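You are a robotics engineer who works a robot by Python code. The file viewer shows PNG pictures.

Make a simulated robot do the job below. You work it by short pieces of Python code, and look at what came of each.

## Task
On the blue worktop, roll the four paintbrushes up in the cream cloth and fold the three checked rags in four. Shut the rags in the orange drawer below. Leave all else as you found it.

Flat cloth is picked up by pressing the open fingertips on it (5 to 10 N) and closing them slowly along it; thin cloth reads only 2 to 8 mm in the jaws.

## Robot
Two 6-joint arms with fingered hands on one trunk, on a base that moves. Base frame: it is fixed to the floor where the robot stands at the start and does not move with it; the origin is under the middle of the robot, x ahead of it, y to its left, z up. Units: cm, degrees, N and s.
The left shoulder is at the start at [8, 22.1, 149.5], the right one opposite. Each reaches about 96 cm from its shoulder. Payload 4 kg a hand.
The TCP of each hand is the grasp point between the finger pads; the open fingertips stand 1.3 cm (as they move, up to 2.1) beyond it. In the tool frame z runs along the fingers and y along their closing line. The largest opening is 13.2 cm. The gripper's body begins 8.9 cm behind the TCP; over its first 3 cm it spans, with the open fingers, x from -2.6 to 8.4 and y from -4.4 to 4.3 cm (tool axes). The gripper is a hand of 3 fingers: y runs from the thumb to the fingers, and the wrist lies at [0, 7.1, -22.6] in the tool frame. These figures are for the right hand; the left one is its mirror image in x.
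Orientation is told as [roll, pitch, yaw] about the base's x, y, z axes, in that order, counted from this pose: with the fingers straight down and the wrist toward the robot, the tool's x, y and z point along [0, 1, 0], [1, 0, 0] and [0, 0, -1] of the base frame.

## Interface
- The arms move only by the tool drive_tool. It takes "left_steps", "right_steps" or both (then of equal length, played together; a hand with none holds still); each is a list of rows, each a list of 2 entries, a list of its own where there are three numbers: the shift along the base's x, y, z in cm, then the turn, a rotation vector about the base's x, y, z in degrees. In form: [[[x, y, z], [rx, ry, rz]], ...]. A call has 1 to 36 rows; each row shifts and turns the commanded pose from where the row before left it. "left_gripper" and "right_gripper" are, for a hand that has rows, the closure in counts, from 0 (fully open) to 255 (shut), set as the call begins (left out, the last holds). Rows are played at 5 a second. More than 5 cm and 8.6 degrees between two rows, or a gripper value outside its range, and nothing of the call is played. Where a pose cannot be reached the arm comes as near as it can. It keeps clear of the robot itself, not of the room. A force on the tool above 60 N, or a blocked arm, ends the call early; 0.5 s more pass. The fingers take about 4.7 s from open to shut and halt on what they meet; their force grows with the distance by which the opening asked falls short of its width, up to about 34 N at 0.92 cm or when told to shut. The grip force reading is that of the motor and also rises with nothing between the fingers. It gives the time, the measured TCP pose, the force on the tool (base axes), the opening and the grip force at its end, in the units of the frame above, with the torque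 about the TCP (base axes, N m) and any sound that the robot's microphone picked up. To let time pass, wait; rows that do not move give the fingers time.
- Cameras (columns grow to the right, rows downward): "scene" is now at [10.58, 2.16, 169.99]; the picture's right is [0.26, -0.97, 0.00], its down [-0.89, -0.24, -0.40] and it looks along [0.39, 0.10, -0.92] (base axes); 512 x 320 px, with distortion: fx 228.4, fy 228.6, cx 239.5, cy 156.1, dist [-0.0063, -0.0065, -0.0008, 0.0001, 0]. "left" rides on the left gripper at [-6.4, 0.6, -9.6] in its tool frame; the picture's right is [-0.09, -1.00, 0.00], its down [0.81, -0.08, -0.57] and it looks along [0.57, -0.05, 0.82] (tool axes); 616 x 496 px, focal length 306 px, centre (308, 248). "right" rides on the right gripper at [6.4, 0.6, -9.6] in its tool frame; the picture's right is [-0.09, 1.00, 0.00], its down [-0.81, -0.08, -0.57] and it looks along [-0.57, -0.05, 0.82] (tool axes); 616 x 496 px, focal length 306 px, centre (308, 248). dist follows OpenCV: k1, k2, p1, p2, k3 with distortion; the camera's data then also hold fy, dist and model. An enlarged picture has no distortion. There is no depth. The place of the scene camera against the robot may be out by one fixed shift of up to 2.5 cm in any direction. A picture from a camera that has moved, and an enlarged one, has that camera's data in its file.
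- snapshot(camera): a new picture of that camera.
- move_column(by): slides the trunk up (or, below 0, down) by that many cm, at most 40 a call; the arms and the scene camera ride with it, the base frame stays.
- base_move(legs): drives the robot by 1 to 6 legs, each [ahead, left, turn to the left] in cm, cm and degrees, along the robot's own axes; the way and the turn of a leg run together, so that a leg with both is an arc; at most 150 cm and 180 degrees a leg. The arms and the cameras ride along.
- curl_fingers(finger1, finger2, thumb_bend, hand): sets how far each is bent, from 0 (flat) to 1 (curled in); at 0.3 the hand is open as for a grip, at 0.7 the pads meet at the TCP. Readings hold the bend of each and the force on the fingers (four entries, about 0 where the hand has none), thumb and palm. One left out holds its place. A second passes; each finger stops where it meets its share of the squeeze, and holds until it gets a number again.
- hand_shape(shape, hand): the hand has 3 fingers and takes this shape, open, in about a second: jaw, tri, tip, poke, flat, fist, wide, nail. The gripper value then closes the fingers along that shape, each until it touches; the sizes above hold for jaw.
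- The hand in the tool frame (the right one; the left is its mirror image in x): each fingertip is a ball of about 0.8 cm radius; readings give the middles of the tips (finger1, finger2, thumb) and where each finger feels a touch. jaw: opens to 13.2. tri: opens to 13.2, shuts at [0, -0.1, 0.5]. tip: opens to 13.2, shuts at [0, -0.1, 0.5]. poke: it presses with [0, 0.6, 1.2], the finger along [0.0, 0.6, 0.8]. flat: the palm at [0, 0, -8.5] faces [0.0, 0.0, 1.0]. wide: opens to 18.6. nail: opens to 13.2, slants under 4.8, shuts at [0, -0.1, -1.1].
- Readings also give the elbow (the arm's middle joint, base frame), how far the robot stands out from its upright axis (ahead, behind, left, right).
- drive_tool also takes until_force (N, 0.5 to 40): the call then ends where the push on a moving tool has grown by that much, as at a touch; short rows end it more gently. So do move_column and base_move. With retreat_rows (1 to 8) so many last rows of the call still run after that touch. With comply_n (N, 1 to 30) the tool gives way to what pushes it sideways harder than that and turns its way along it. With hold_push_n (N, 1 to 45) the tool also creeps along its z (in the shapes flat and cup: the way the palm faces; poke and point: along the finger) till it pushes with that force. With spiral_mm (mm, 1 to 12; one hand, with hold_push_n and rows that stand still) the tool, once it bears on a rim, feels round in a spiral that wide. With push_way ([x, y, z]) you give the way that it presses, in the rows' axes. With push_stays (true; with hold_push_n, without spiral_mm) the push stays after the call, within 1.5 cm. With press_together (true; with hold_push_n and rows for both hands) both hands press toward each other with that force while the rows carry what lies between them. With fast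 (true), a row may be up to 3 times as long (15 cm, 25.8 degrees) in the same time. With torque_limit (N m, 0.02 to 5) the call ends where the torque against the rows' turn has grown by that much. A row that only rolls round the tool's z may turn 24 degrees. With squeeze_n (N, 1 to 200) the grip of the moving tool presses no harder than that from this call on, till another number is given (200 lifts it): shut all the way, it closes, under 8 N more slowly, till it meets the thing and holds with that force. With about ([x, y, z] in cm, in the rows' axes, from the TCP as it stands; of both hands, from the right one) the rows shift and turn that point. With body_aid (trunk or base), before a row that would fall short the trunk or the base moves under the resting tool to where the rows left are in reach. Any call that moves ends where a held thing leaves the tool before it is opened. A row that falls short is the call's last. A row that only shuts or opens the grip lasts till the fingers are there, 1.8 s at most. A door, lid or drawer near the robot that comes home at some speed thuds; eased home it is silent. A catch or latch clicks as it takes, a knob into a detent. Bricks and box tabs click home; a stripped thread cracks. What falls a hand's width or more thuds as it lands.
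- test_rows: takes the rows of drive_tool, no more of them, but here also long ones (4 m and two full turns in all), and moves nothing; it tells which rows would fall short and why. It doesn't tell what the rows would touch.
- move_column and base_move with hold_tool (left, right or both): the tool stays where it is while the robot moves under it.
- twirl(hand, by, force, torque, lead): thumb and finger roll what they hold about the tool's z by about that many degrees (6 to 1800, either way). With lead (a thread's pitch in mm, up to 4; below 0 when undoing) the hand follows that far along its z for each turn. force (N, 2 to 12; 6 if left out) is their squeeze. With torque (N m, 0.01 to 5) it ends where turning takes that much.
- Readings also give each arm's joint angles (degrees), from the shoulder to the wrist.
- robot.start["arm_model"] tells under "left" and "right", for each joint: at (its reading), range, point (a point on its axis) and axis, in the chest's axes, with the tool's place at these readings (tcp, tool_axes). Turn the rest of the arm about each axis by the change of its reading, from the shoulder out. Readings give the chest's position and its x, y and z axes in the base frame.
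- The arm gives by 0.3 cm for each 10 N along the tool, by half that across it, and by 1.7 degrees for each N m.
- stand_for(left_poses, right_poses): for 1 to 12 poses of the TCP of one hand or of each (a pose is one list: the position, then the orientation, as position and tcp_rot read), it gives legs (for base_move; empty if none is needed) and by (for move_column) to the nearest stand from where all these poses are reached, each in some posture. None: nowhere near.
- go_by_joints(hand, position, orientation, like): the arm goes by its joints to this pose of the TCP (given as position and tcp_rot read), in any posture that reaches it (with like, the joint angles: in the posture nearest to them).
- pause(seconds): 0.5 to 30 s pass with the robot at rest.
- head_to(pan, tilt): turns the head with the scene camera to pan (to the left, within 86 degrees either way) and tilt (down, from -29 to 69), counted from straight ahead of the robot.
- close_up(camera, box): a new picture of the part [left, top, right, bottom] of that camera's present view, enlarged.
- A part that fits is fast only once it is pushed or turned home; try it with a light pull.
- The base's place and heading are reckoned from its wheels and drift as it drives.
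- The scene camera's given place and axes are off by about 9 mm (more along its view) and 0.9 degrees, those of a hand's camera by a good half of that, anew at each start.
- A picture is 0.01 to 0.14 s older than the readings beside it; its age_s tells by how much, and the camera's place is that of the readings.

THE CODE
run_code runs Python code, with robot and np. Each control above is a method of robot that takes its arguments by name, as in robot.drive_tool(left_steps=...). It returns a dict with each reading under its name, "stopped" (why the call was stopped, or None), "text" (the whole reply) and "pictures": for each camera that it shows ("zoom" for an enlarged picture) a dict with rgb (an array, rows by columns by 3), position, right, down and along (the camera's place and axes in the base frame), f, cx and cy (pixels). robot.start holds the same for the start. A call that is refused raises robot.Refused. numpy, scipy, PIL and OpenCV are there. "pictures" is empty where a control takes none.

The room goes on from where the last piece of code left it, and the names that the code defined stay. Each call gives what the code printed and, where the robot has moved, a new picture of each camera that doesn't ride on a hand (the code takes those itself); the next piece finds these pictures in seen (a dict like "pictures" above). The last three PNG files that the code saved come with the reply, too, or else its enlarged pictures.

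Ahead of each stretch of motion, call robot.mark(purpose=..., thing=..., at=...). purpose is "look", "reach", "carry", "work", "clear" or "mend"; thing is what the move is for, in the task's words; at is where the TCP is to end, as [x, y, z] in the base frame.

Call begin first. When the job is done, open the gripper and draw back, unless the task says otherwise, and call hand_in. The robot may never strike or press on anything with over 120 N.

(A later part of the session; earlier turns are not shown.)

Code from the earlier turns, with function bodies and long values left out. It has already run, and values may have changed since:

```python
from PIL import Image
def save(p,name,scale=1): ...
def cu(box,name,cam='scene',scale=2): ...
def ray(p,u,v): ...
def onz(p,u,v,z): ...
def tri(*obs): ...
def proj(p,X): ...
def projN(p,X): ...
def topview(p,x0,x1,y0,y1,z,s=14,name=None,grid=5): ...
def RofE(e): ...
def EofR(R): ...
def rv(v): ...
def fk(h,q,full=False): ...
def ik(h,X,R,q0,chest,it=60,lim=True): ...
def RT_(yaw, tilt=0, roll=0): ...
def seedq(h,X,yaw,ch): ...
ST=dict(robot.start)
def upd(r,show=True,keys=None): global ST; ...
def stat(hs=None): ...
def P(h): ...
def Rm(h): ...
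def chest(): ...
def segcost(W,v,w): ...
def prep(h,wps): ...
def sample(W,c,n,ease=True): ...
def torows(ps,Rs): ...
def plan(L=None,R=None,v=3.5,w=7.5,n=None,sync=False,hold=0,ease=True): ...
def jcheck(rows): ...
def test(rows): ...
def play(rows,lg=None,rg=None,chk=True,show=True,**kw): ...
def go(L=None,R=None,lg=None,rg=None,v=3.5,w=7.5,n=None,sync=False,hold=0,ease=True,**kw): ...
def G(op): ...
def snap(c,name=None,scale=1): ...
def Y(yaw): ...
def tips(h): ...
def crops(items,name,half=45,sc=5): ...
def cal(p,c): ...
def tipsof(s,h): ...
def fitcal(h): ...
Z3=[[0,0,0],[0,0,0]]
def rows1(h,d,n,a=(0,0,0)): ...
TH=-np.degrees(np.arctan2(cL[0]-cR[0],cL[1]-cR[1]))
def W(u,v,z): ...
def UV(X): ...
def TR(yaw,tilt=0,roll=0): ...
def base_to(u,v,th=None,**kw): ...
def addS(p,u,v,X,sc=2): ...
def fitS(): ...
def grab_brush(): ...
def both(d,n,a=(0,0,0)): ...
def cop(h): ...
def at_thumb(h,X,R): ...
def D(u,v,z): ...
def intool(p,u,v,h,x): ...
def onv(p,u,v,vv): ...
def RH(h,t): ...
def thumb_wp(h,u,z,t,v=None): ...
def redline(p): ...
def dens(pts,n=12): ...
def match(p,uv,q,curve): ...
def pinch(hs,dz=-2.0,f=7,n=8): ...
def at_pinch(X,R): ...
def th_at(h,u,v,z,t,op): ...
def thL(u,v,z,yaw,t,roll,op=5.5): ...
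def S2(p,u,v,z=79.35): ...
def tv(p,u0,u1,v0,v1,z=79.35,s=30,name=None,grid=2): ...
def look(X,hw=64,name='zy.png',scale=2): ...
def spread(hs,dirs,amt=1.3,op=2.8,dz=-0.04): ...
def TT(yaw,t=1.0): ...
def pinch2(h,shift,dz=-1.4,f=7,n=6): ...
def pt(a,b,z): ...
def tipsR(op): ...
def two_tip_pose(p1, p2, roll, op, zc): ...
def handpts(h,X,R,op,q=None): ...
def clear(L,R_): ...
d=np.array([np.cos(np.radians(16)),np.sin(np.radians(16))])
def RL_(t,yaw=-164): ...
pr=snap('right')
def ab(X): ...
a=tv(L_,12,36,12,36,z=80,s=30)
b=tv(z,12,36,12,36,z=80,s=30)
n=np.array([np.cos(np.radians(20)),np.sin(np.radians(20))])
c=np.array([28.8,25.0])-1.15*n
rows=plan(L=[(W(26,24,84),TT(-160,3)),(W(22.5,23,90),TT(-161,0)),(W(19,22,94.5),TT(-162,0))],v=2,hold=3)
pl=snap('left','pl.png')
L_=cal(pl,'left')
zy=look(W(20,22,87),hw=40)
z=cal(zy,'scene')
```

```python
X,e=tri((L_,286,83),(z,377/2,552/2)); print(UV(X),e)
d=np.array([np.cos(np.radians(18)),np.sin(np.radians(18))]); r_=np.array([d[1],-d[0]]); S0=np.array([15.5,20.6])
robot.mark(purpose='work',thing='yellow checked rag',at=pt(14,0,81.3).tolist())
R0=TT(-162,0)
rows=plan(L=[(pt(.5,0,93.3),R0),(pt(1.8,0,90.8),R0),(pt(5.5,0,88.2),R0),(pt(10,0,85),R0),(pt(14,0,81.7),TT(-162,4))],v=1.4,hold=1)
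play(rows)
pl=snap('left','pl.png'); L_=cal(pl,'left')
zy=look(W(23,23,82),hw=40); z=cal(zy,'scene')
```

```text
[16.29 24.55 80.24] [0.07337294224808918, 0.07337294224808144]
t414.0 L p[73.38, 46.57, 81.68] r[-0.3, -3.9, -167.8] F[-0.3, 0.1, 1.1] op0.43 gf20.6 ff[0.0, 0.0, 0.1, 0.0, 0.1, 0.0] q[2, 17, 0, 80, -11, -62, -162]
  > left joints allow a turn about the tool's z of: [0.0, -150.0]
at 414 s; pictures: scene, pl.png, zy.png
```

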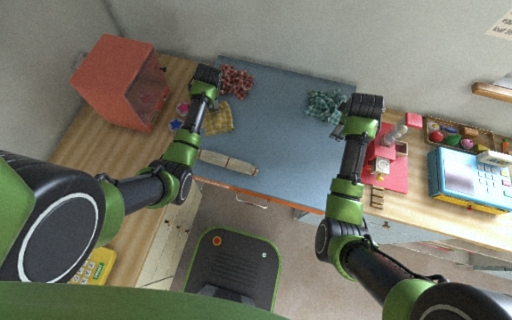

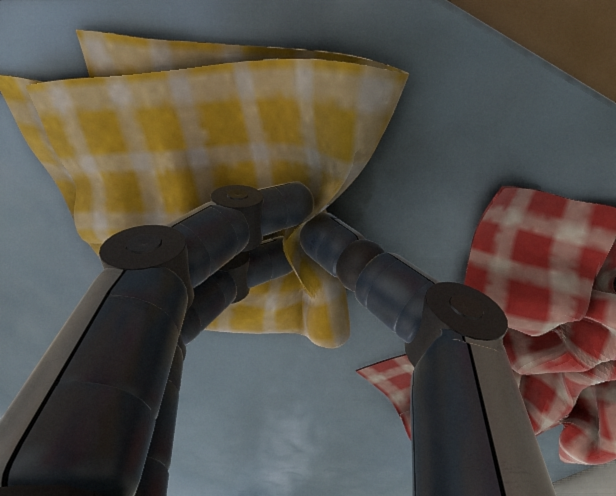

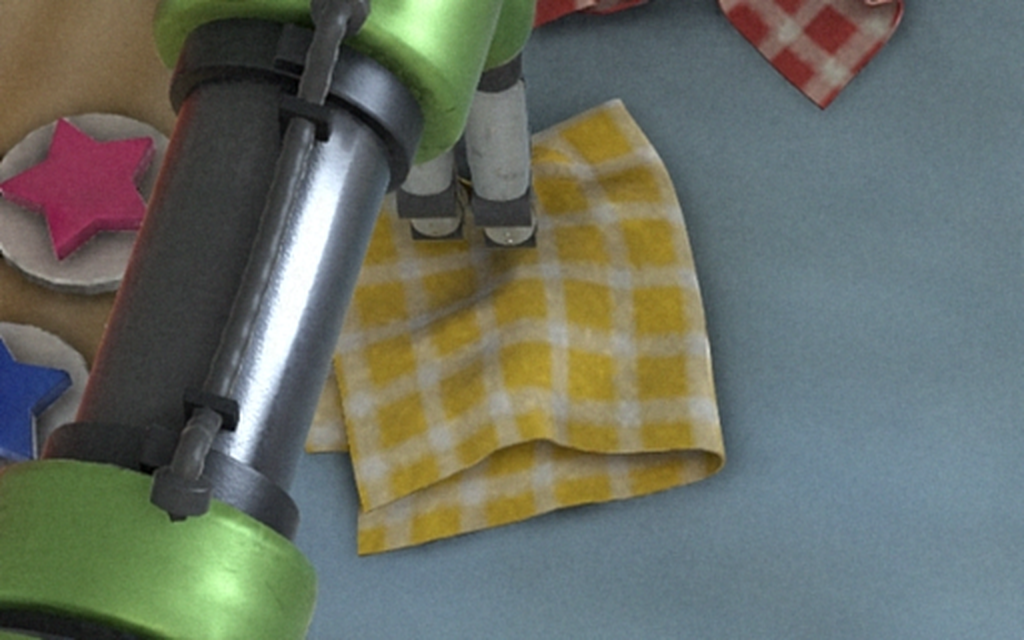

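```python
robot.mark(purpose='clear',thing='yellow checked rag',at=W(30,14,90).tolist())
play({'left':rows1('left',D(*(d*.8),.1),5)['left']+[Z3]},lg=G(2.8),chk=False,show=False)
p=UV(P('left'))
go(L=[(W(p[0],p[1],85),TT(-162,2)),(W(30.5,22,89),TT(-165,0))],v=3,hold=1)
pl=snap('left','pl.png'); L_=cal(pl,'left')
zy=look(W(23,23,82),hw=40); z=cal(zy,'scene')
a=tv(L_,12,36,12,36,z=79.8,s=30); b=tv(z,12,36,12,36,z=79.8,s=30)
Image.fromarray(np.hstack([a,b])).save('t.png')
def chest_at(u,v,th=0,zc=139):
    return (W(u+.15,v,zc),rv([0,0,TH+th]))
def tryposes(st,poses):
    for h,X,y in poses:
        q0=[-15,30,0,70,-12,-60,-155]
        q,e=ik(h,W(*X),TR(y),q0,chest_at(*st),lim=False); print('  ',h[0],X,y,q.round(0),round(e,1))
green=[('left',(42.5,-13.8,80.5),-192),('right',(38.2,-27.4,80.5),170),('left',(16.5,2.8,102.7),-177),('right',(16.5,-18.8,102.7),174),('right',(24,-18,88.5),90)]
red=[('left',(38.5,28.4,80.5),-160),('right',(39,17,80.5),158),('left',(16.5,8.6,102.7),-177),('right',(16.5,-13,102.7),177)]
for st in [(-24,-2,0,139),(-24,-2,0,133),(-31,-14,0,139),(-28,-2,12,139)]:
    print(st); tryposes(st,green+red)
```

```text
> left joints allow a turn about the tool's z of: [0.0, -130.0]
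t416.9 L p[74.8, 43.46, 88.99] r[0.2, -0.2, -170.3] F[-0.1, 0.8, 0.3] op2.88 gf0.0 ff[0.1, 0.1, 0.1, 0.0, 0.1, 0.0] q[-2, 19, 0, 90, -11, -70, -163]
  > left joints allow a turn about the tool's z of: [0.0, -100.0]
(-24, -2, 0, 139)
   l (42.5, -13.8, 80.5) -192 [ -32.   43.    0.   34.  -20.  -41. -149.] 0.0
   r (38.2, -27.4, 80.5) 170 [   2.   14.    0.   81.   -6.  -56. -171.] 0.0
   l (16.5, 2.8, 102.7) -177 [ -34.    3.    0.  136.  -24. -104. -156.] 0.0
   r (16.5, -18.8, 102.7) 174 [ -14.   -3.    0.  144.  -13. -102. -167.] 0.0
   r (24, -18, 88.5) 90 [ -18.    8.    0.  103.  -44. -118.  -90.] 0.0
   l (38.5, 28.4, 80.5) -160 [   7.   16.    0.   79.  -10.  -56. -164.] 0.0
   r (39, 17, 80.5) 158 [ -42.   48.    0.   26.  -40.  -59. -100.] 2.3
   l (16.5, 8.6, 102.7) -177 [ -24.   -1.    0.  141.  -18. -103. -162.] 0.0
   r (16.5, -13, 102.7) 177 [ -24.   -1.    0.  141.  -18. -103. -162.] 0.0
(-24, -2, 0, 133)
   l (42.5, -13.8, 80.5) -192 [ -32.   39.    0.   51.  -16.  -53. -155.] 0.0
   r (38.2, -27.4, 80.5) 170 [   2.   15.    0.   90.   -5.  -65. -172.] 0.0
   l (16.5, 2.8, 102.7) -177 [ -34.   12.    0.  140.  -25. -115. -161.] 0.0
   r (16.5, -18.8, 102.7) 174 [ -14.    6.    0.  147.  -14. -115. -171.] 0.0
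   r (24, -18, 88.5) 90 [ -18.   11.    0.  109.  -48. -124.  -98.] 0.0
   l (38.5, 28.4, 80.5) -160 [   7.   17.    0.   88.   -9.  -65. -166.] 0.0
   r (39, 17, 80.5) 158 [ -42.   57.    0.   16.  -41.  -61. -100.] 0.0
   l (16.5, 8.6, 102.7) -177 [ -24.    8.    0.  145.  -19. -115. -167.] 0.0
   r (16.5, -13, 102.7) 177 [ -24.    8.    0.  145.  -19. -115. -167.] 0.0
(-31, -14, 0, 139)
   l (42.5, -13.8, 80.5) -192 [ -19.   49.    0.   22.   -8.  -32. -167.] 0.0
   r (38.2, -27.4, 80.5) 170 [ -10.   29.    0.   60.  -17.  -51. -153.] 0.0
   l (16.5, 2.8, 102.7) -177 [ -10.    6.    0.  133.   -8.  -99. -172.] 0.0
   r (16.5, -18.8, 102.7) 174 [ -29.   11.    0.  125.  -22. -101. -156.] 0.0
   r (24, -18, 88.5) 90 [ -28.   25.    0.   78.  -40. -118.  -77.] 0.0
   l (38.5, 28.4, 80.5) -160 [  18.   34.    0.   50.   -2.  -44. -177.] 0.0
   r (39, 17, 80.5) 158 [ -45.   58.    0.   15.  -33.  -56. -102.] 14.3
   l (16.5, 8.6, 102.7) -177 [   1.    5.    0.  133.   -1.  -99. -178.] 0.0
   r (16.5, -13, 102.7) 177 [ -36.   15.    0.  120.  -24. -101. -153.] 0.0
(-28, -2, 12, 139)
   l (42.5, -13.8, 80.5) -192 [ -41.   55.    0.   12.  -22.  -25. -147.] 5.1
   r (38.2, -27.4, 80.5) 170 [  17.   14.    0.   82.   -4.  -56. -174.] 0.0
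   l (16.5, 2.8, 102.7) -177 [ -40.   13.    0.  122.  -20.  -99. -158.] 0.0
   r (16.5, -18.8, 102.7) 174 [   3.   -5.    0.  145.  -10. -101. -170.] 0.0
   r (24, -18, 88.5) 90 [  -4.    6.    0.  105.  -44. -116.  -92.] 0.0
   l (38.5, 28.4, 80.5) -160 [  -7.   32.    0.   54.  -13.  -48. -160.] 0.0
   r (39, 17, 80.5) 158 [ -29.   49.    0.   23.  -41.  -59. -100.] 1.2
   l (16.5, 8.6, 102.7) -177 [ -32.   10.    0.  127.  -15.  -99. -164.] 0.0
   r (16.5, -13, 102.7) 177 [  -9.   -3.    0.  143.  -15. -102. -165.] 0.0
at 417 s; pictures: scene, pl.png, zy.png, t.png
```

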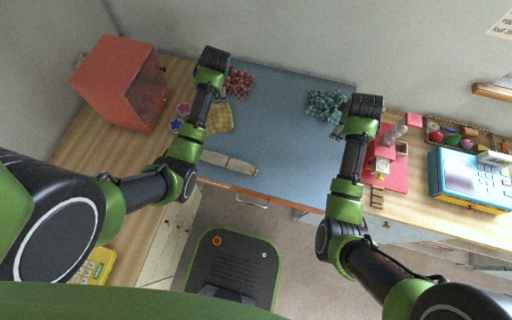

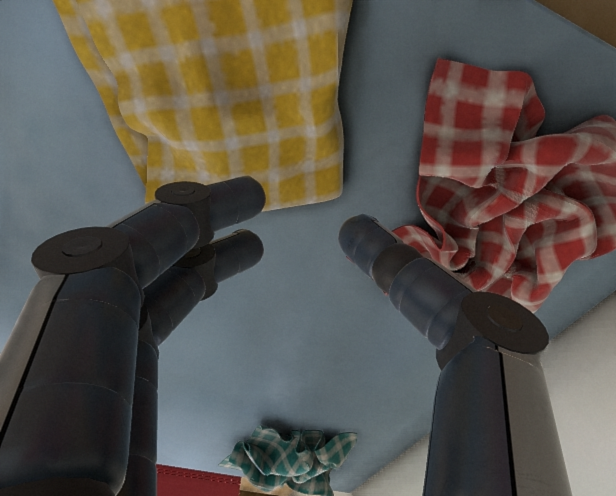

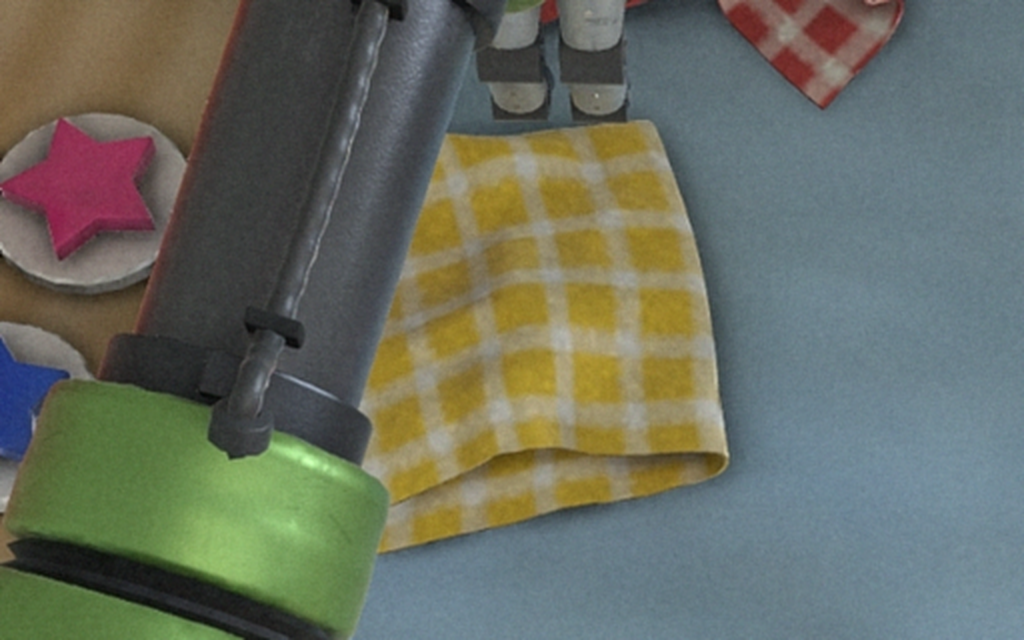

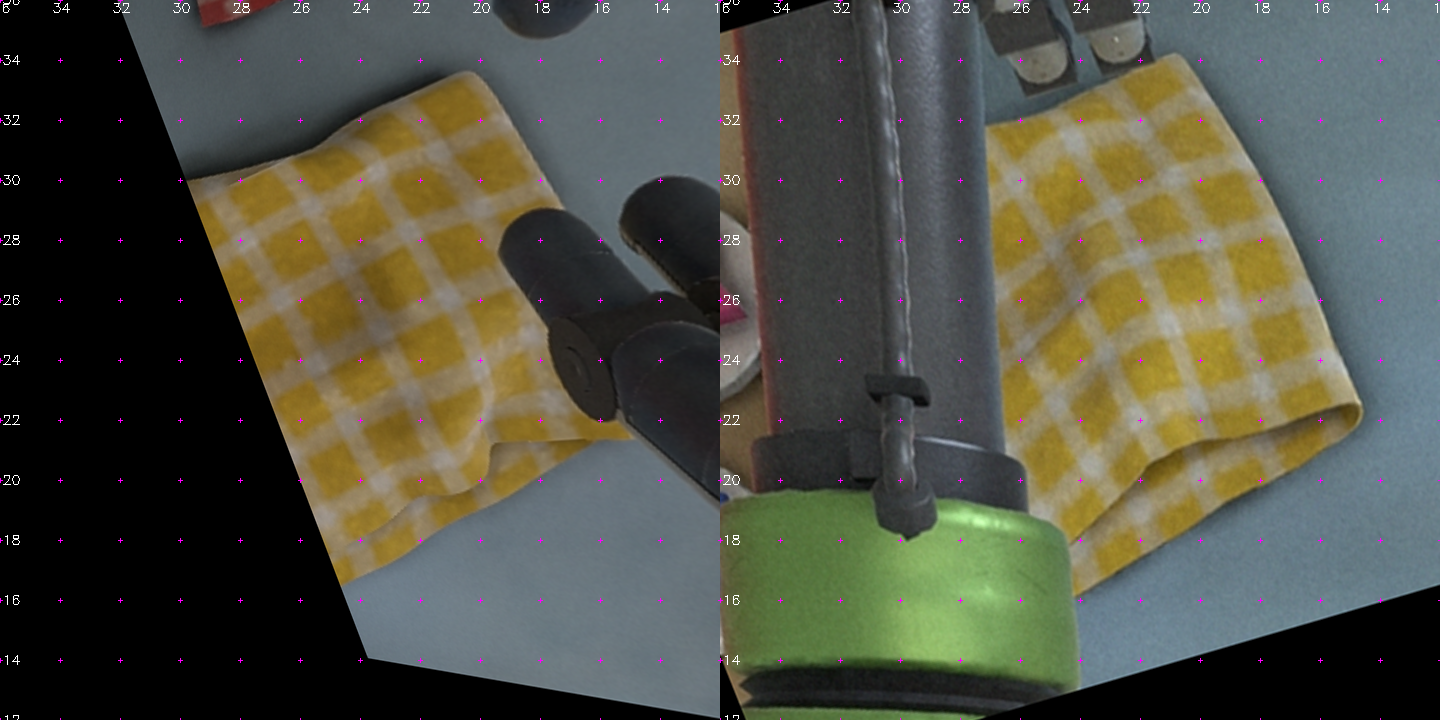

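```python
green=[('left',(42.5,-13.8,80.5),-192),('right',(38.2,-27.4,80.5),170),('left',(23,2.8,102.7),-177),('right',(23,-18.8,102.7),174),('right',(31,-18,80.6),90),('right',(31,-9,87.5),90),('right',(31,-9,87.5),105)]
red=[('left',(38.5,28.4,80.5),-160),('right',(39,17,80.5),160),('left',(23,8.6,102.7),-177),('right',(23,-13,102.7),177),('left',(31,7.5,80.6),-90),('left',(31,-2,87.5),-90)]
for st in [(-23,-2,4,139),(-22,-1,3,139),(-22,-1,3,142)]:
    print(st); tryposes(st,green+red)
zg=look(W(44,-21,81),hw=32,name='zg.png'); tv(cal(zg,'scene'),32,58,-33,-7,s=30,name='t.png');
```

```text
(-23, -2, 4, 139)
   l (42.5, -13.8, 80.5) -192 [ -36.   46.    0.   28.  -21.  -38. -148.] 0.0
   r (38.2, -27.4, 80.5) 170 [   7.   10.    0.   86.   -5.  -57. -172.] 0.0
   l (23, 2.8, 102.7) -177 [ -33.   11.    0.  125.  -20. -100. -158.] 0.0
   r (23, -18.8, 102.7) 174 [  -7.    2.    0.  138.  -11. -101. -169.] 0.0
   r (31, -18, 80.6) 90 [ -12.   13.    0.   83.  -40. -105.  -82.] 0.0
   r (31, -9, 87.5) 90 [ -22.   19.    0.   86.  -41. -118.  -80.] 0.0
   r (31, -9, 87.5) 105 [ -23.   16.    0.   90.  -42. -110.  -92.] 0.0
   l (38.5, 28.4, 80.5) -160 [   3.   17.    0.   77.  -10.  -56. -164.] 0.0
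   r (39, 17, 80.5) 160 [-39.  59.   0.   2. -47. -51. -90.] 0.4
   l (23, 8.6, 102.7) -177 [ -24.    8.    0.  130.  -15. -100. -164.] 0.0
   r (23, -13, 102.7) 177 [ -16.    4.    0.  135.  -15. -101. -165.] 0.0
   l (31, 7.5, 80.6) -90 [ -27.   22.    0.   70.  -38. -106.  -74.] 0.0
   l (31, -2, 87.5) -90 [ -36.   29.    0.   70.  -38. -117.  -71.] 0.0
(-22, -1, 3, 139)
   l (42.5, -13.8, 80.5) -192 [ -36.   43.    0.   34.  -21.  -41. -147.] 0.0
   r (38.2, -27.4, 80.5) 170 [   7.   10.    0.   87.   -4.  -57. -173.] 0.0
   l (23, 2.8, 102.7) -177 [ -34.   10.    0.  127.  -21. -101. -157.] 0.0
   r (23, -18.8, 102.7) 174 [  -6.    1.    0.  139.  -10. -101. -170.] 0.0
   r (31, -18, 80.6) 90 [ -12.   11.    0.   85.  -40. -105.  -83.] 0.0
   r (31, -9, 87.5) 90 [ -22.   17.    0.   88.  -41. -118.  -81.] 0.0
   r (31, -9, 87.5) 105 [ -23.   15.    0.   92.  -42. -110.  -93.] 0.0
   l (38.5, 28.4, 80.5) -160 [   3.   14.    0.   81.  -11.  -57. -163.] 0.0
   r (39, 17, 80.5) 160 [-40.  48.   0.  24. -42. -60. -99.] 0.0
   l (23, 8.6, 102.7) -177 [ -26.    7.    0.  131.  -16. -101. -163.] 0.0
   r (23, -13, 102.7) 177 [ -16.    3.    0.  137.  -15. -101. -165.] 0.0
   l (31, 7.5, 80.6) -90 [ -27.   20.    0.   73.  -38. -108.  -73.] 0.0
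   l (31, -2, 87.5) -90 [ -36.   28.    0.   72.  -38. -119.  -70.] 0.0
(-22, -1, 3, 142)
   l (42.5, -13.8, 80.5) -192 [ -36.   50.    0.   15.  -27.  -30. -139.] 0.4
   r (38.2, -27.4, 80.5) 170 [   7.   10.    0.   82.   -5.  -52. -173.] 0.0
   l (23, 2.8, 102.7) -177 [ -34.    7.    0.  125.  -21.  -97. -155.] 0.0
   r (23, -18.8, 102.7) 174 [  -6.   -3.    0.  136.  -10.  -95. -169.] 0.0
   r (31, -18, 80.6) 90 [ -12.   12.    0.   80.  -39. -101.  -79.] 0.0
   r (31, -9, 87.5) 90 [ -22.   17.    0.   84.  -40. -115.  -77.] 0.0
   r (31, -9, 87.5) 105 [ -23.   14.    0.   88.  -41. -106.  -89.] 0.0
   l (38.5, 28.4, 80.5) -160 [   3.   15.    0.   75.  -12.  -52. -162.] 0.0
   r (39, 17, 80.5) 160 [-40.  58.   0.  -2. -49. -47. -86.] 1.2
   l (23, 8.6, 102.7) -177 [ -26.    4.    0.  129.  -16.  -95. -161.] 0.0
   r (23, -13, 102.7) 177 [ -16.   -1.    0.  134.  -14.  -96. -164.] 0.0
   l (31, 7.5, 80.6) -90 [ -27.   21.    0.   67.  -37. -104.  -70.] 0.0
   l (31, -2, 87.5) -90 [ -36.   28.    0.   67.  -36. -115.  -67.] 0.0
at 417 s; pictures: zg.png, t.png
```

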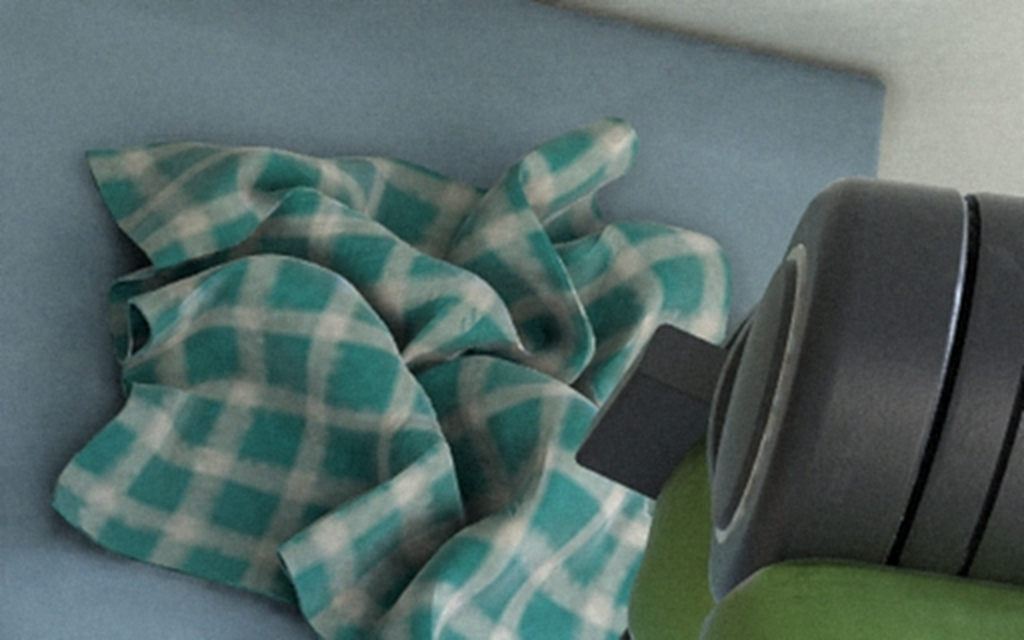

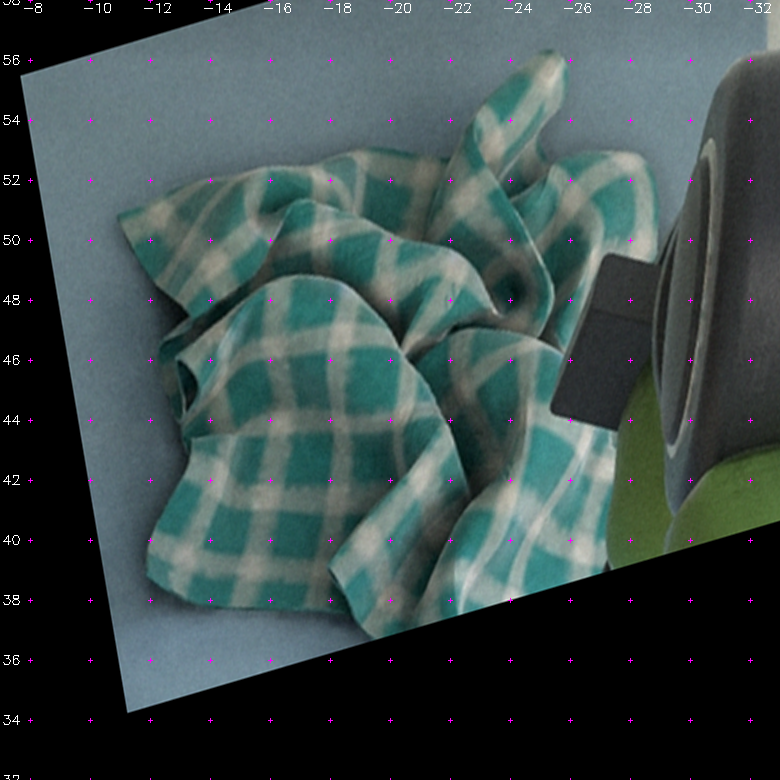

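```python
robot.mark(purpose='reach',thing='green checked rag',at=W(38.3,-27.7,80.5).tolist())
base_to(-22,-1,TH+3)
rows=plan(L=[(W(41.5,-8,88),TT(-186))],R=[(W(38.3,-27.7,84.5),TT(170))],hold=1)
jcheck(rows); play(rows)
pr=snap('right','pr.png'); pl=snap('left','pl.png')
a=tv(cal(pr,'right'),32,48,-34,-16,s=36); b=tv(cal(pl,'left'),32,48,-24,-6,s=36)
Image.fromarray(np.hstack([b,a])).save('t.png')
print([UV(t) for t in tips('right')])
```

```text
t419.1 L p[85.45, 45.45, 89.05] r[0.2, -0.2, -167.8] F[0.0, 0.2, 0.9] op2.88 gf0.0 ff[0.0, 0.1, 0.0, 0.0, 0.0, 0.0] q[-2, 19, 0, 90, -11, -70, -163]
t419.1 R p[79.55, 0.69, 88.94] r[-0.1, 0.0, 162.3] F[0.6, 0.3, -0.3] op2.86 gf0.0 ff[0.0, 0.1, 0.0, 0.1, 0.1, 0.0] q[-2, 13, 0, 98, -11, -72, -164]
base [-22.1   -0.76   0.  ] 3.0482705575085536
  jc left 13 min [ -33.   19.    0.   65.  -17.  -70. -163.] max [  -3.   33.    0.   89.  -11.  -63. -153.] minabsJ6 63.0 err 0.0
  jc right 13 min [  -1.   11.    0.   93.  -11.  -71. -175.] max [   8.   13.    0.   97.   -3.  -65. -164.] minabsJ6 65.0 err 0.0
TEST: right hand would fall short: row 11 (row 11: joint 6 at its end (1 is at the shoulder); short by 0.9 cm and 1.0 degrees; the last pose is in reach with the trunk moved by 15.0 cm; with body_aid the robot looks for a place from which the rows are in reach)
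left fingertips at the last pose, as now bent (base frame): [[81.0, 14.2, 87.5], [80.5, 11.8, 87.5], [85.2, 12.1, 87.5]]
right fingertips at the last pose, as now bent (base frame): [[75.4, -7.3, 84.0], [76.0, -4.9, 84.0], [80.0, -7.3, 84.0]]
Traceback (most recent call last):
  File "code151", line 5, in <module>
    jcheck(rows); play(rows)
                  ~~~~^^^^^^
  File "code9", line 64, in play
    if chk and not test(part): raise RuntimeError('falls short')
                               ^^^^^^^^^^^^^^^^^^^^^^^^^^^^^^^^^
RuntimeError: falls short
at 419 s; pictures: scene
```

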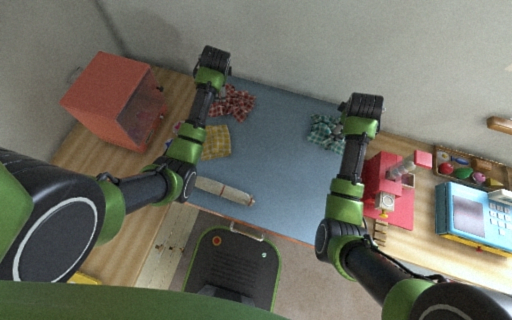

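```python
rows=plan(L=[(W(41.5,-8,88),TT(-186))],R=[(W(38.3,-27.9,84.5),TT(164))],hold=1)
jcheck(rows); play(rows)
pr=snap('right','pr.png'); pl=snap('left','pl.png')
a=tv(cal(pr,'right'),32,48,-34,-16,s=36); b=tv(cal(pl,'left'),32,48,-24,-6,s=36)
Image.fromarray(np.hstack([b,a])).save('t.png')
print([UV(t) for t in tips('right')])
```

```text
jc left 13 min [ -33.   19.    0.   65.  -17.  -70. -163.] max [  -3.   33.    0.   89.  -11.  -63. -153.] minabsJ6 63.0 err 0.0
  jc right 13 min [  -1.   11.    0.   92.  -11.  -71. -168.] max [   8.   13.    0.   97.   -8.  -65. -163.] minabsJ6 65.0 err 0.0
t422.9 L p[82.89, 12.59, 87.97] r[0.0, -1.0, 168.6] F[0.4, 0.1, 0.5] op2.88 gf0.0 ff[0.0, 0.0, 0.0, 0.0, 0.0, 0.0] q[-33, 32, 0, 66, -17, -63, -153]
t422.9 R p[77.83, -6.9, 84.51] r[-0.1, -1.0, 158.5] F[0.6, 0.6, 0.5] op2.86 gf0.0 ff[0.1, 0.1, 0.0, 0.0, 0.1, 0.0] q[8, 11, 0, 93, -8, -65, -168]
  > left joints allow a turn about the tool's z of: [10.0, -80.0]
  > right joints allow a turn about the tool's z of: [100.0, 0.0]
[array([ 35.92, -28.35,  84.09]), array([ 36.57, -25.98,  84.11]), array([ 40.63, -28.49,  84.02])]
at 423 s; pictures: scene, pr.png, pl.png, t.png
```

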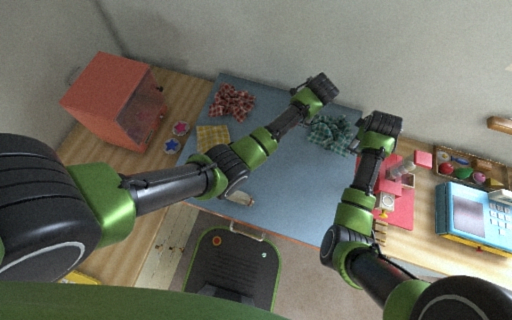

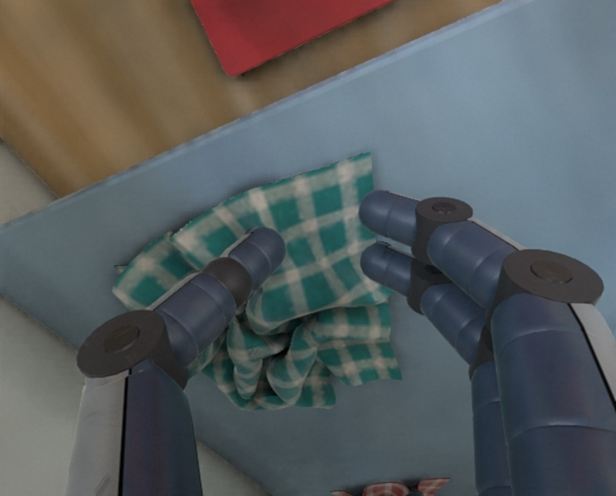

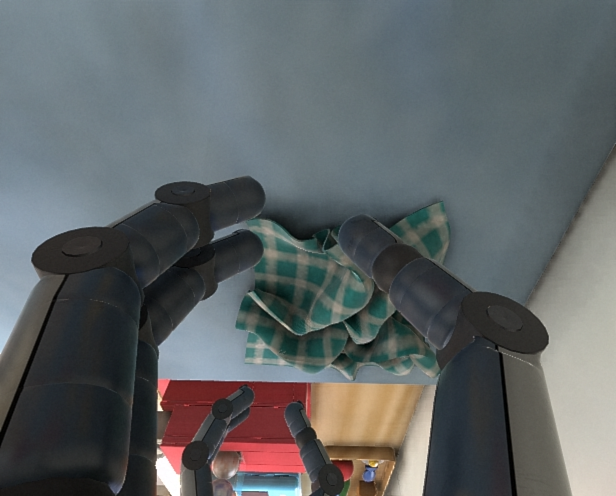

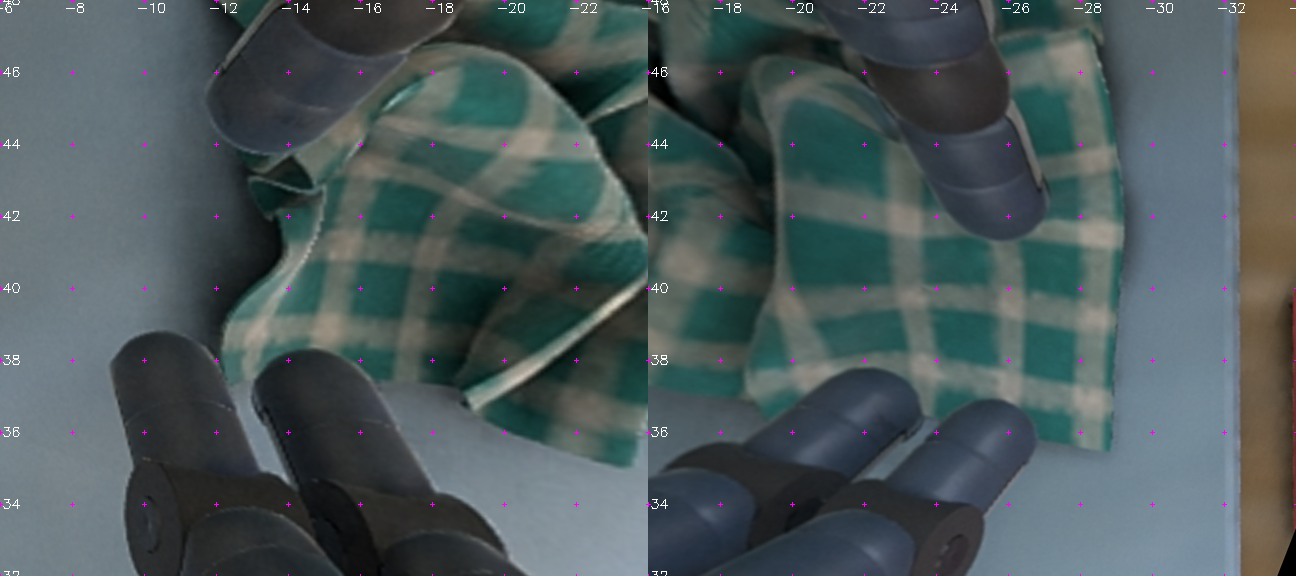

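```python
go(R=[(W(38.5,-27.3,81.3),TT(166,0.8))],show=False)
r=pinch(['right'],dz=-1.5)
pr=snap('right','pr0.png')
robot.mark(purpose='work',thing='green checked rag',at=W(34.5,-27.5,82).tolist())
go(R=[(W(38.2,-27.3,81.8),TT(166,0)),(W(34.5,-27.6,82.1),TT(164,0))],rg=255,squeeze_n=15,v=2,hold=1)
pl=snap('left','pl.png'); L_=cal(pl,'left')
zg=look(W(43,-18,81),hw=32,name='zg.png'); z=cal(zg,'scene')
a=tv(L_,32,50,-24,-6,s=36); b=tv(z,32,50,-24,-6,s=36)
Image.fromarray(np.hstack([a,b])).save('t.png')
```

```text
> right joints allow a turn about the tool's z of: [110.0, 0.0]
STOPPED: stopped in row 4 (right hand): the force on the tool changed by as much as was asked; the commanded pose now lies on the row's line, as far along as the tool got
  > right joints allow a turn about the tool's z of: [120.0, 0.0]
  > stopped in row 4 (right hand): the force on the tool changed by as much as was asked; the commanded pose now lies on the row's line, as far along as the tool got
  > right joints allow a turn about the tool's z of: [120.0, 0.0]
cop [(array([-0.06,  0.6 ,  6.6 ]), array([ 0.08, -0.87]))]
t429.6 R p[78.06, -6.29, 80.53] r[0.2, -0.6, 160.3] F[0.6, 0.2, 7.0] op0.0 gf6.9 ff[0.0, 0.0, 0.0, 0.0, 0.0, 0.1] q[7, 10, 0, 87, -8, -58, -168]
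  > right joints allow a turn about the tool's z of: [120.0, 0.0]
t431.1 R p[73.95, -6.32, 81.82] r[-0.2, -0.2, 158.6] F[1.4, 0.5, -0.1] op0.0 gf15.5 ff[0.0, 0.0, 0.1, 0.0, 0.0, 0.0] q[8, 4, 0, 97, -8, -62, -168]
  > right joints allow a turn about the tool's z of: [100.0, 0.0]
at 431 s; pictures: scene, pl.png, zg.png, t.png
```

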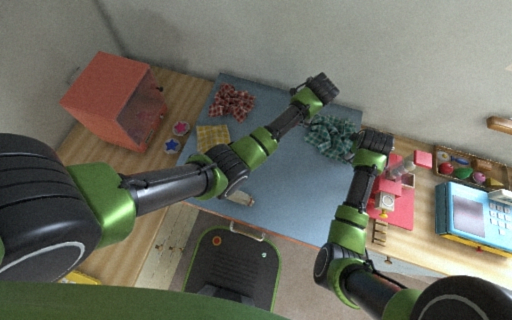

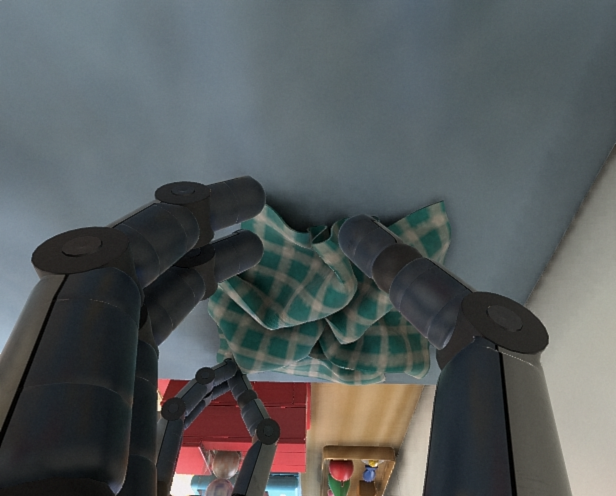

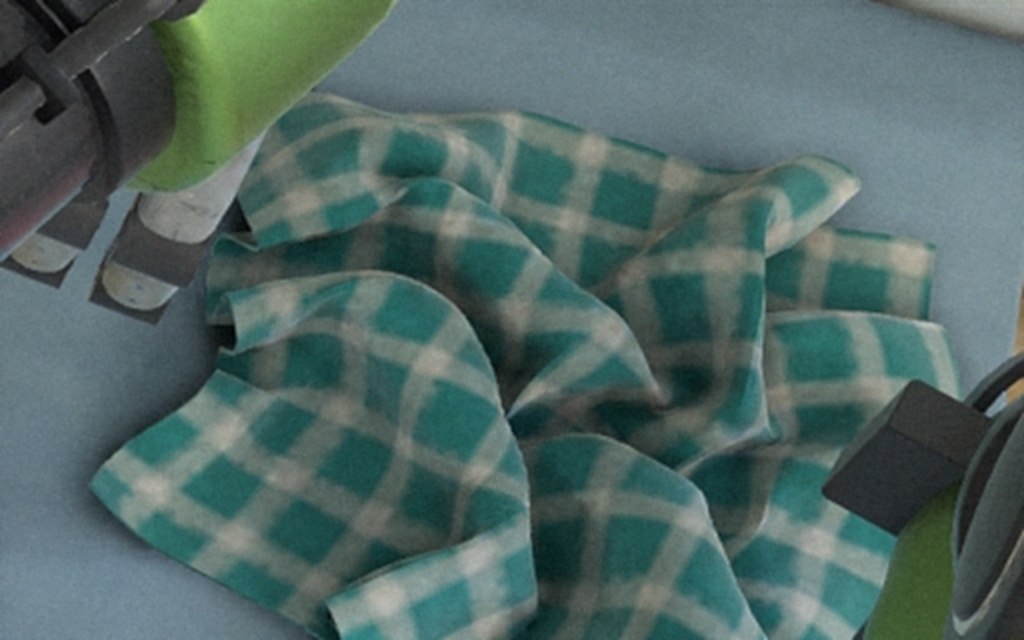

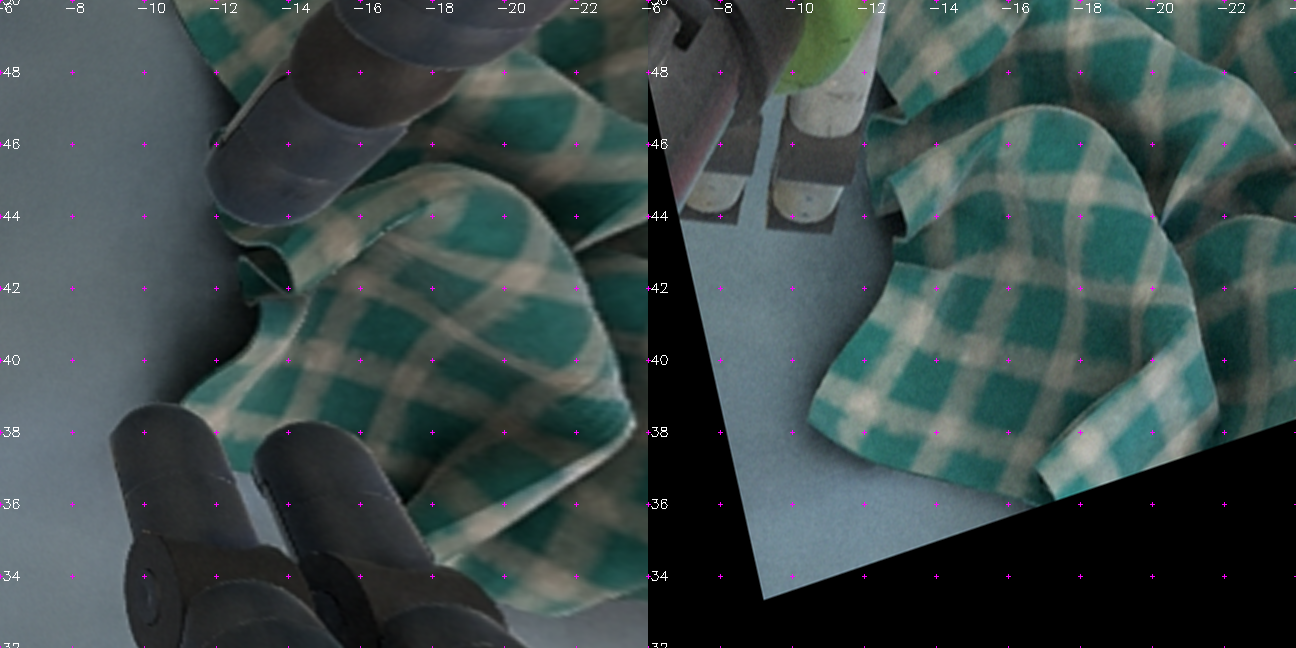

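```python
robot.mark(purpose='reach',thing='green checked rag',at=W(39.6,-13.4,80.5).tolist())
go(L=[(W(39.6,-13.2,83.2),TT(-197,.8))],hold=1)
pl=snap('left','pl.png'); L_=cal(pl,'left')
a=tv(L_,32,50,-24,-6,s=36,name='t.png')
print([UV(t) for t in tips('left')])
```

```text
t432.4 L p[80.5, 7.58, 83.21] r[-0.3, -0.9, 157.5] F[0.4, 0.3, 1.1] op2.88 gf0.0 ff[0.0, 0.1, 0.0, 0.0, 0.1, 0.0] q[-37, 34, 0, 55, -14, -52, -158]
  > left joints allow a turn about the tool's z of: [10.0, -60.0]
[array([ 37.89, -11.32,  82.77]), array([ 37.17, -13.71,  82.79]), array([ 41.92, -13.85,  82.77])]
at 432 s; pictures: scene, pl.png, t.png
```

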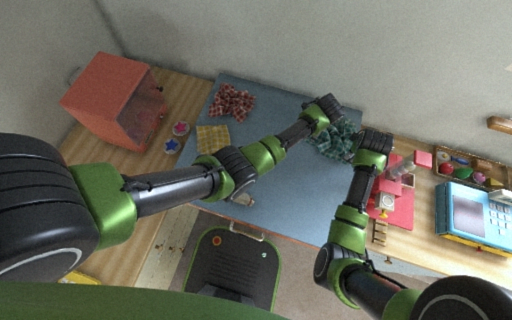

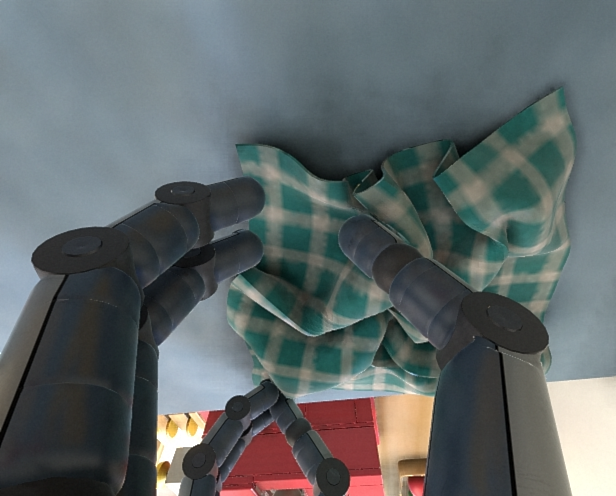

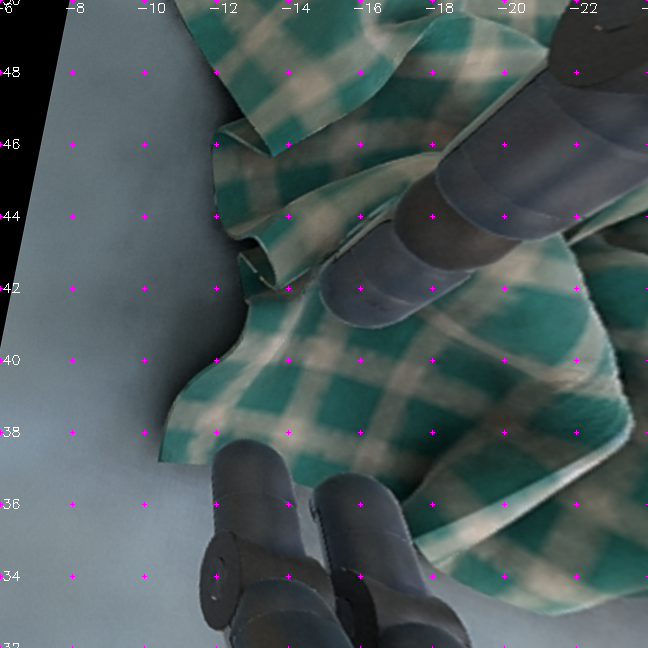

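```python
go(L=[(W(39.42,-13.2,81.6),TT(-197,.5))],lg=G(2.5),hold=1,show=False)
pl=snap('left','pl0.png')
r=pinch(['left'],dz=-1.9)
pl=snap('left','pl.png')
```

```text
> left joints allow a turn about the tool's z of: [10.0, -50.0]
STOPPED: stopped in row 5 (left hand): the force on the tool changed by as much as was asked; the commanded pose now lies on the row's line, as far along as the tool got
  > left joints allow a turn about the tool's z of: [10.0, -50.0]
  > stopped in row 5 (left hand): the force on the tool changed by as much as was asked; the commanded pose now lies on the row's line, as far along as the tool got
  > left joints allow a turn about the tool's z of: [10.0, -50.0]
cop [(array([-0.8 ,  1.03,  7.  ]), array([-1.04,  0.27]))]
t439.4 L p[80.34, 7.48, 80.6] r[0.2, -0.4, 157.5] F[-0.1, -0.2, 6.6] op0.0 gf6.7 ff[0.0, 0.1, 0.1, 0.0, 1.3, 0.0] q[-38, 35, 0, 50, -15, -47, -156]
  > left joints allow a turn about the tool's z of: [10.0, -50.0]
at 439 s; pictures: scene, pl0.png, pl.png
```

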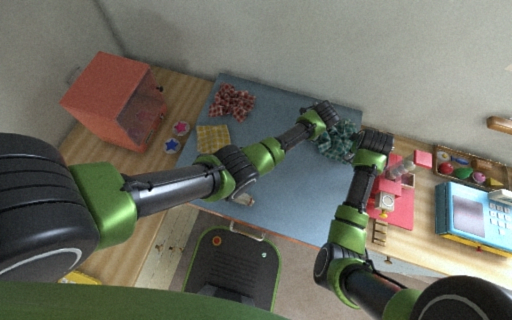

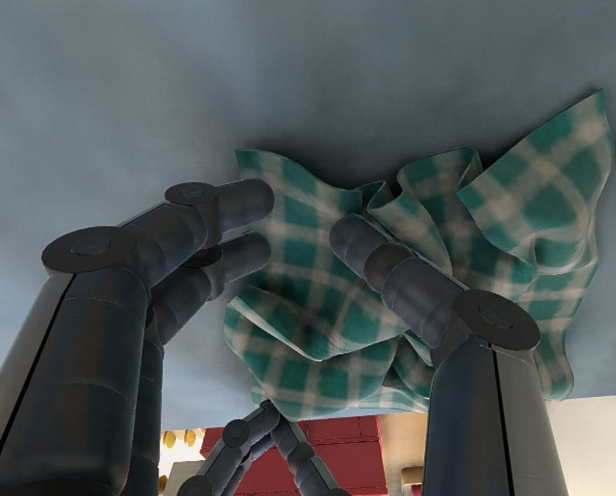

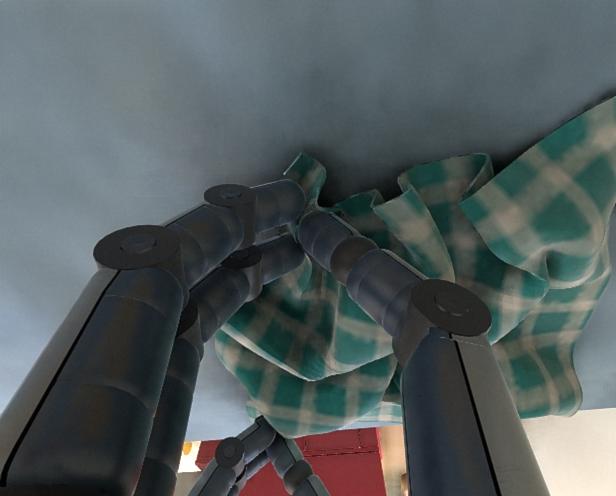

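```python
robot.mark(purpose='work',thing='green checked rag',at=W(23.5,1.7,104.5).tolist())
rows=plan(L=[(W(39.2,-12.8,83),TR(-196)),(W(34,-5.5,95),TR(-189)),(W(23.5,1.6,104.5),TR(-183))],R=[(W(34.4,-27.4,84),TR(165)),(W(32,-24,95),TR(168)),(W(23.5,-18.6,104.5),TR(174))],v=2.4,sync=True,hold=3)
jcheck(rows)
play(rows,lg=255,rg=255,squeeze_n=15)
pl=snap('left','pl.png'); pr=snap('right','pr.png')
zy=look(W(24,-8.5,95))
```

```text
jc left 19 min [ -37.   13.    0.   52.  -18. -103. -161.] max [ -34.   34.    0.  127.  -14.  -49. -156.] minabsJ6 49.0 err 0.0
  jc right 19 min [  -6.    4.    0.   98.  -10. -104. -171.] max [   7.    6.    0.  139.   -7.  -63. -168.] minabsJ6 63.0 err 0.0
t443.3 L p[65.8, 23.96, 104.17] r[-0.1, 0.1, 171.1] F[0.5, -0.6, 0.5] op0.0 gf14.8 ff[0.0, 0.0, 0.0, 0.0, 0.1, 0.1] q[-35, 13, 0, 127, -19, -102, -161]
t443.3 R p[63.93, 3.78, 104.5] r[0.1, 0.0, 168.3] F[0.5, -0.1, -0.2] op0.0 gf14.9 ff[0.1, 0.0, 0.0, 0.0, 0.0, 0.0] q[-6, 4, 0, 140, -10, -104, -171]
  > left joints allow a turn about the tool's z of: [10.0, -30.0]
  > right joints allow a turn about the tool's z of: [40.0, 0.0]
at 444 s; pictures: scene, pl.png, pr.png, zy.png
```

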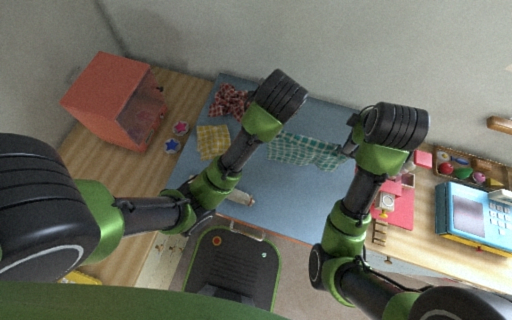

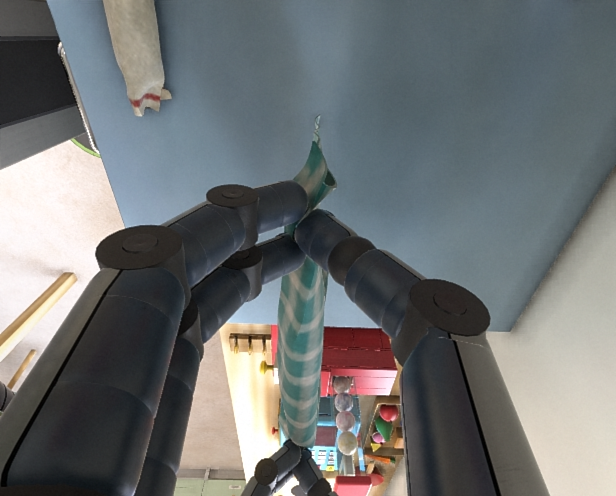

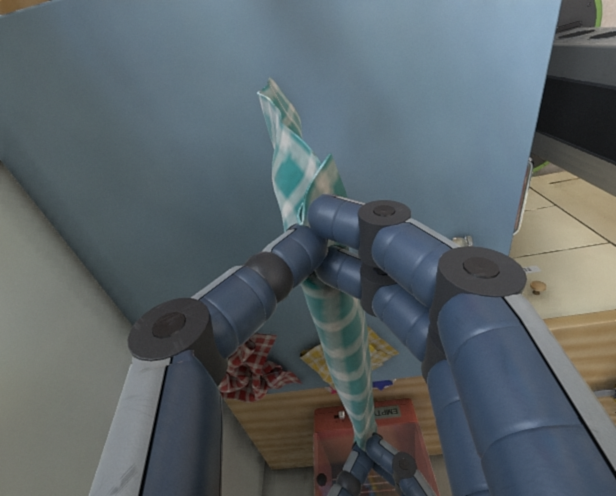

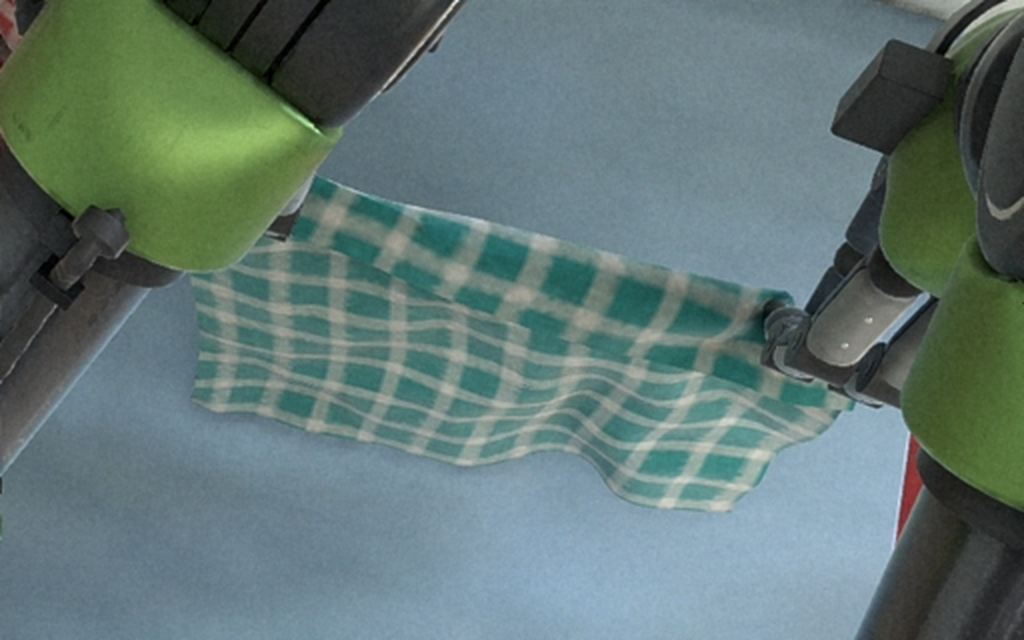

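```python
z=cal(zy,'scene'); L_=cal(pl,'left'); R_=cal(pr,'right')
for nm,o in dict(BL=((L_,318,115),(z,193/2,397/2)),BR=((R_,270,79),(z,730/2,511/2)),TR=((R_,331,154),(z,855/2,405/2))).items():
    X,e=tri(*o); print(nm,UV(X),np.round(e,2))
print(UV(P('left')),UV(P('right')),ST['left_mean force'],ST['right_mean force'])
a=cu([270,100,370,240],'a.png',cam='left',scale=1); b=cu([240,70,360,240],'b.png',cam='right',scale=1)
```

```text
BL [24.53  1.26 81.23] [0.05 0.05]
BR [ 26.22 -22.89  83.78] [0.55 0.55]
TR [ 22.73 -21.06 101.48] [0.01 0.01]
[ 23.42   1.7  104.17] [ 23.51 -18.57 104.5 ] [0.31, -0.32, 0.57] [0.67, -0.13, -0.21]
at 445 s; pictures: a.png, b.png
```

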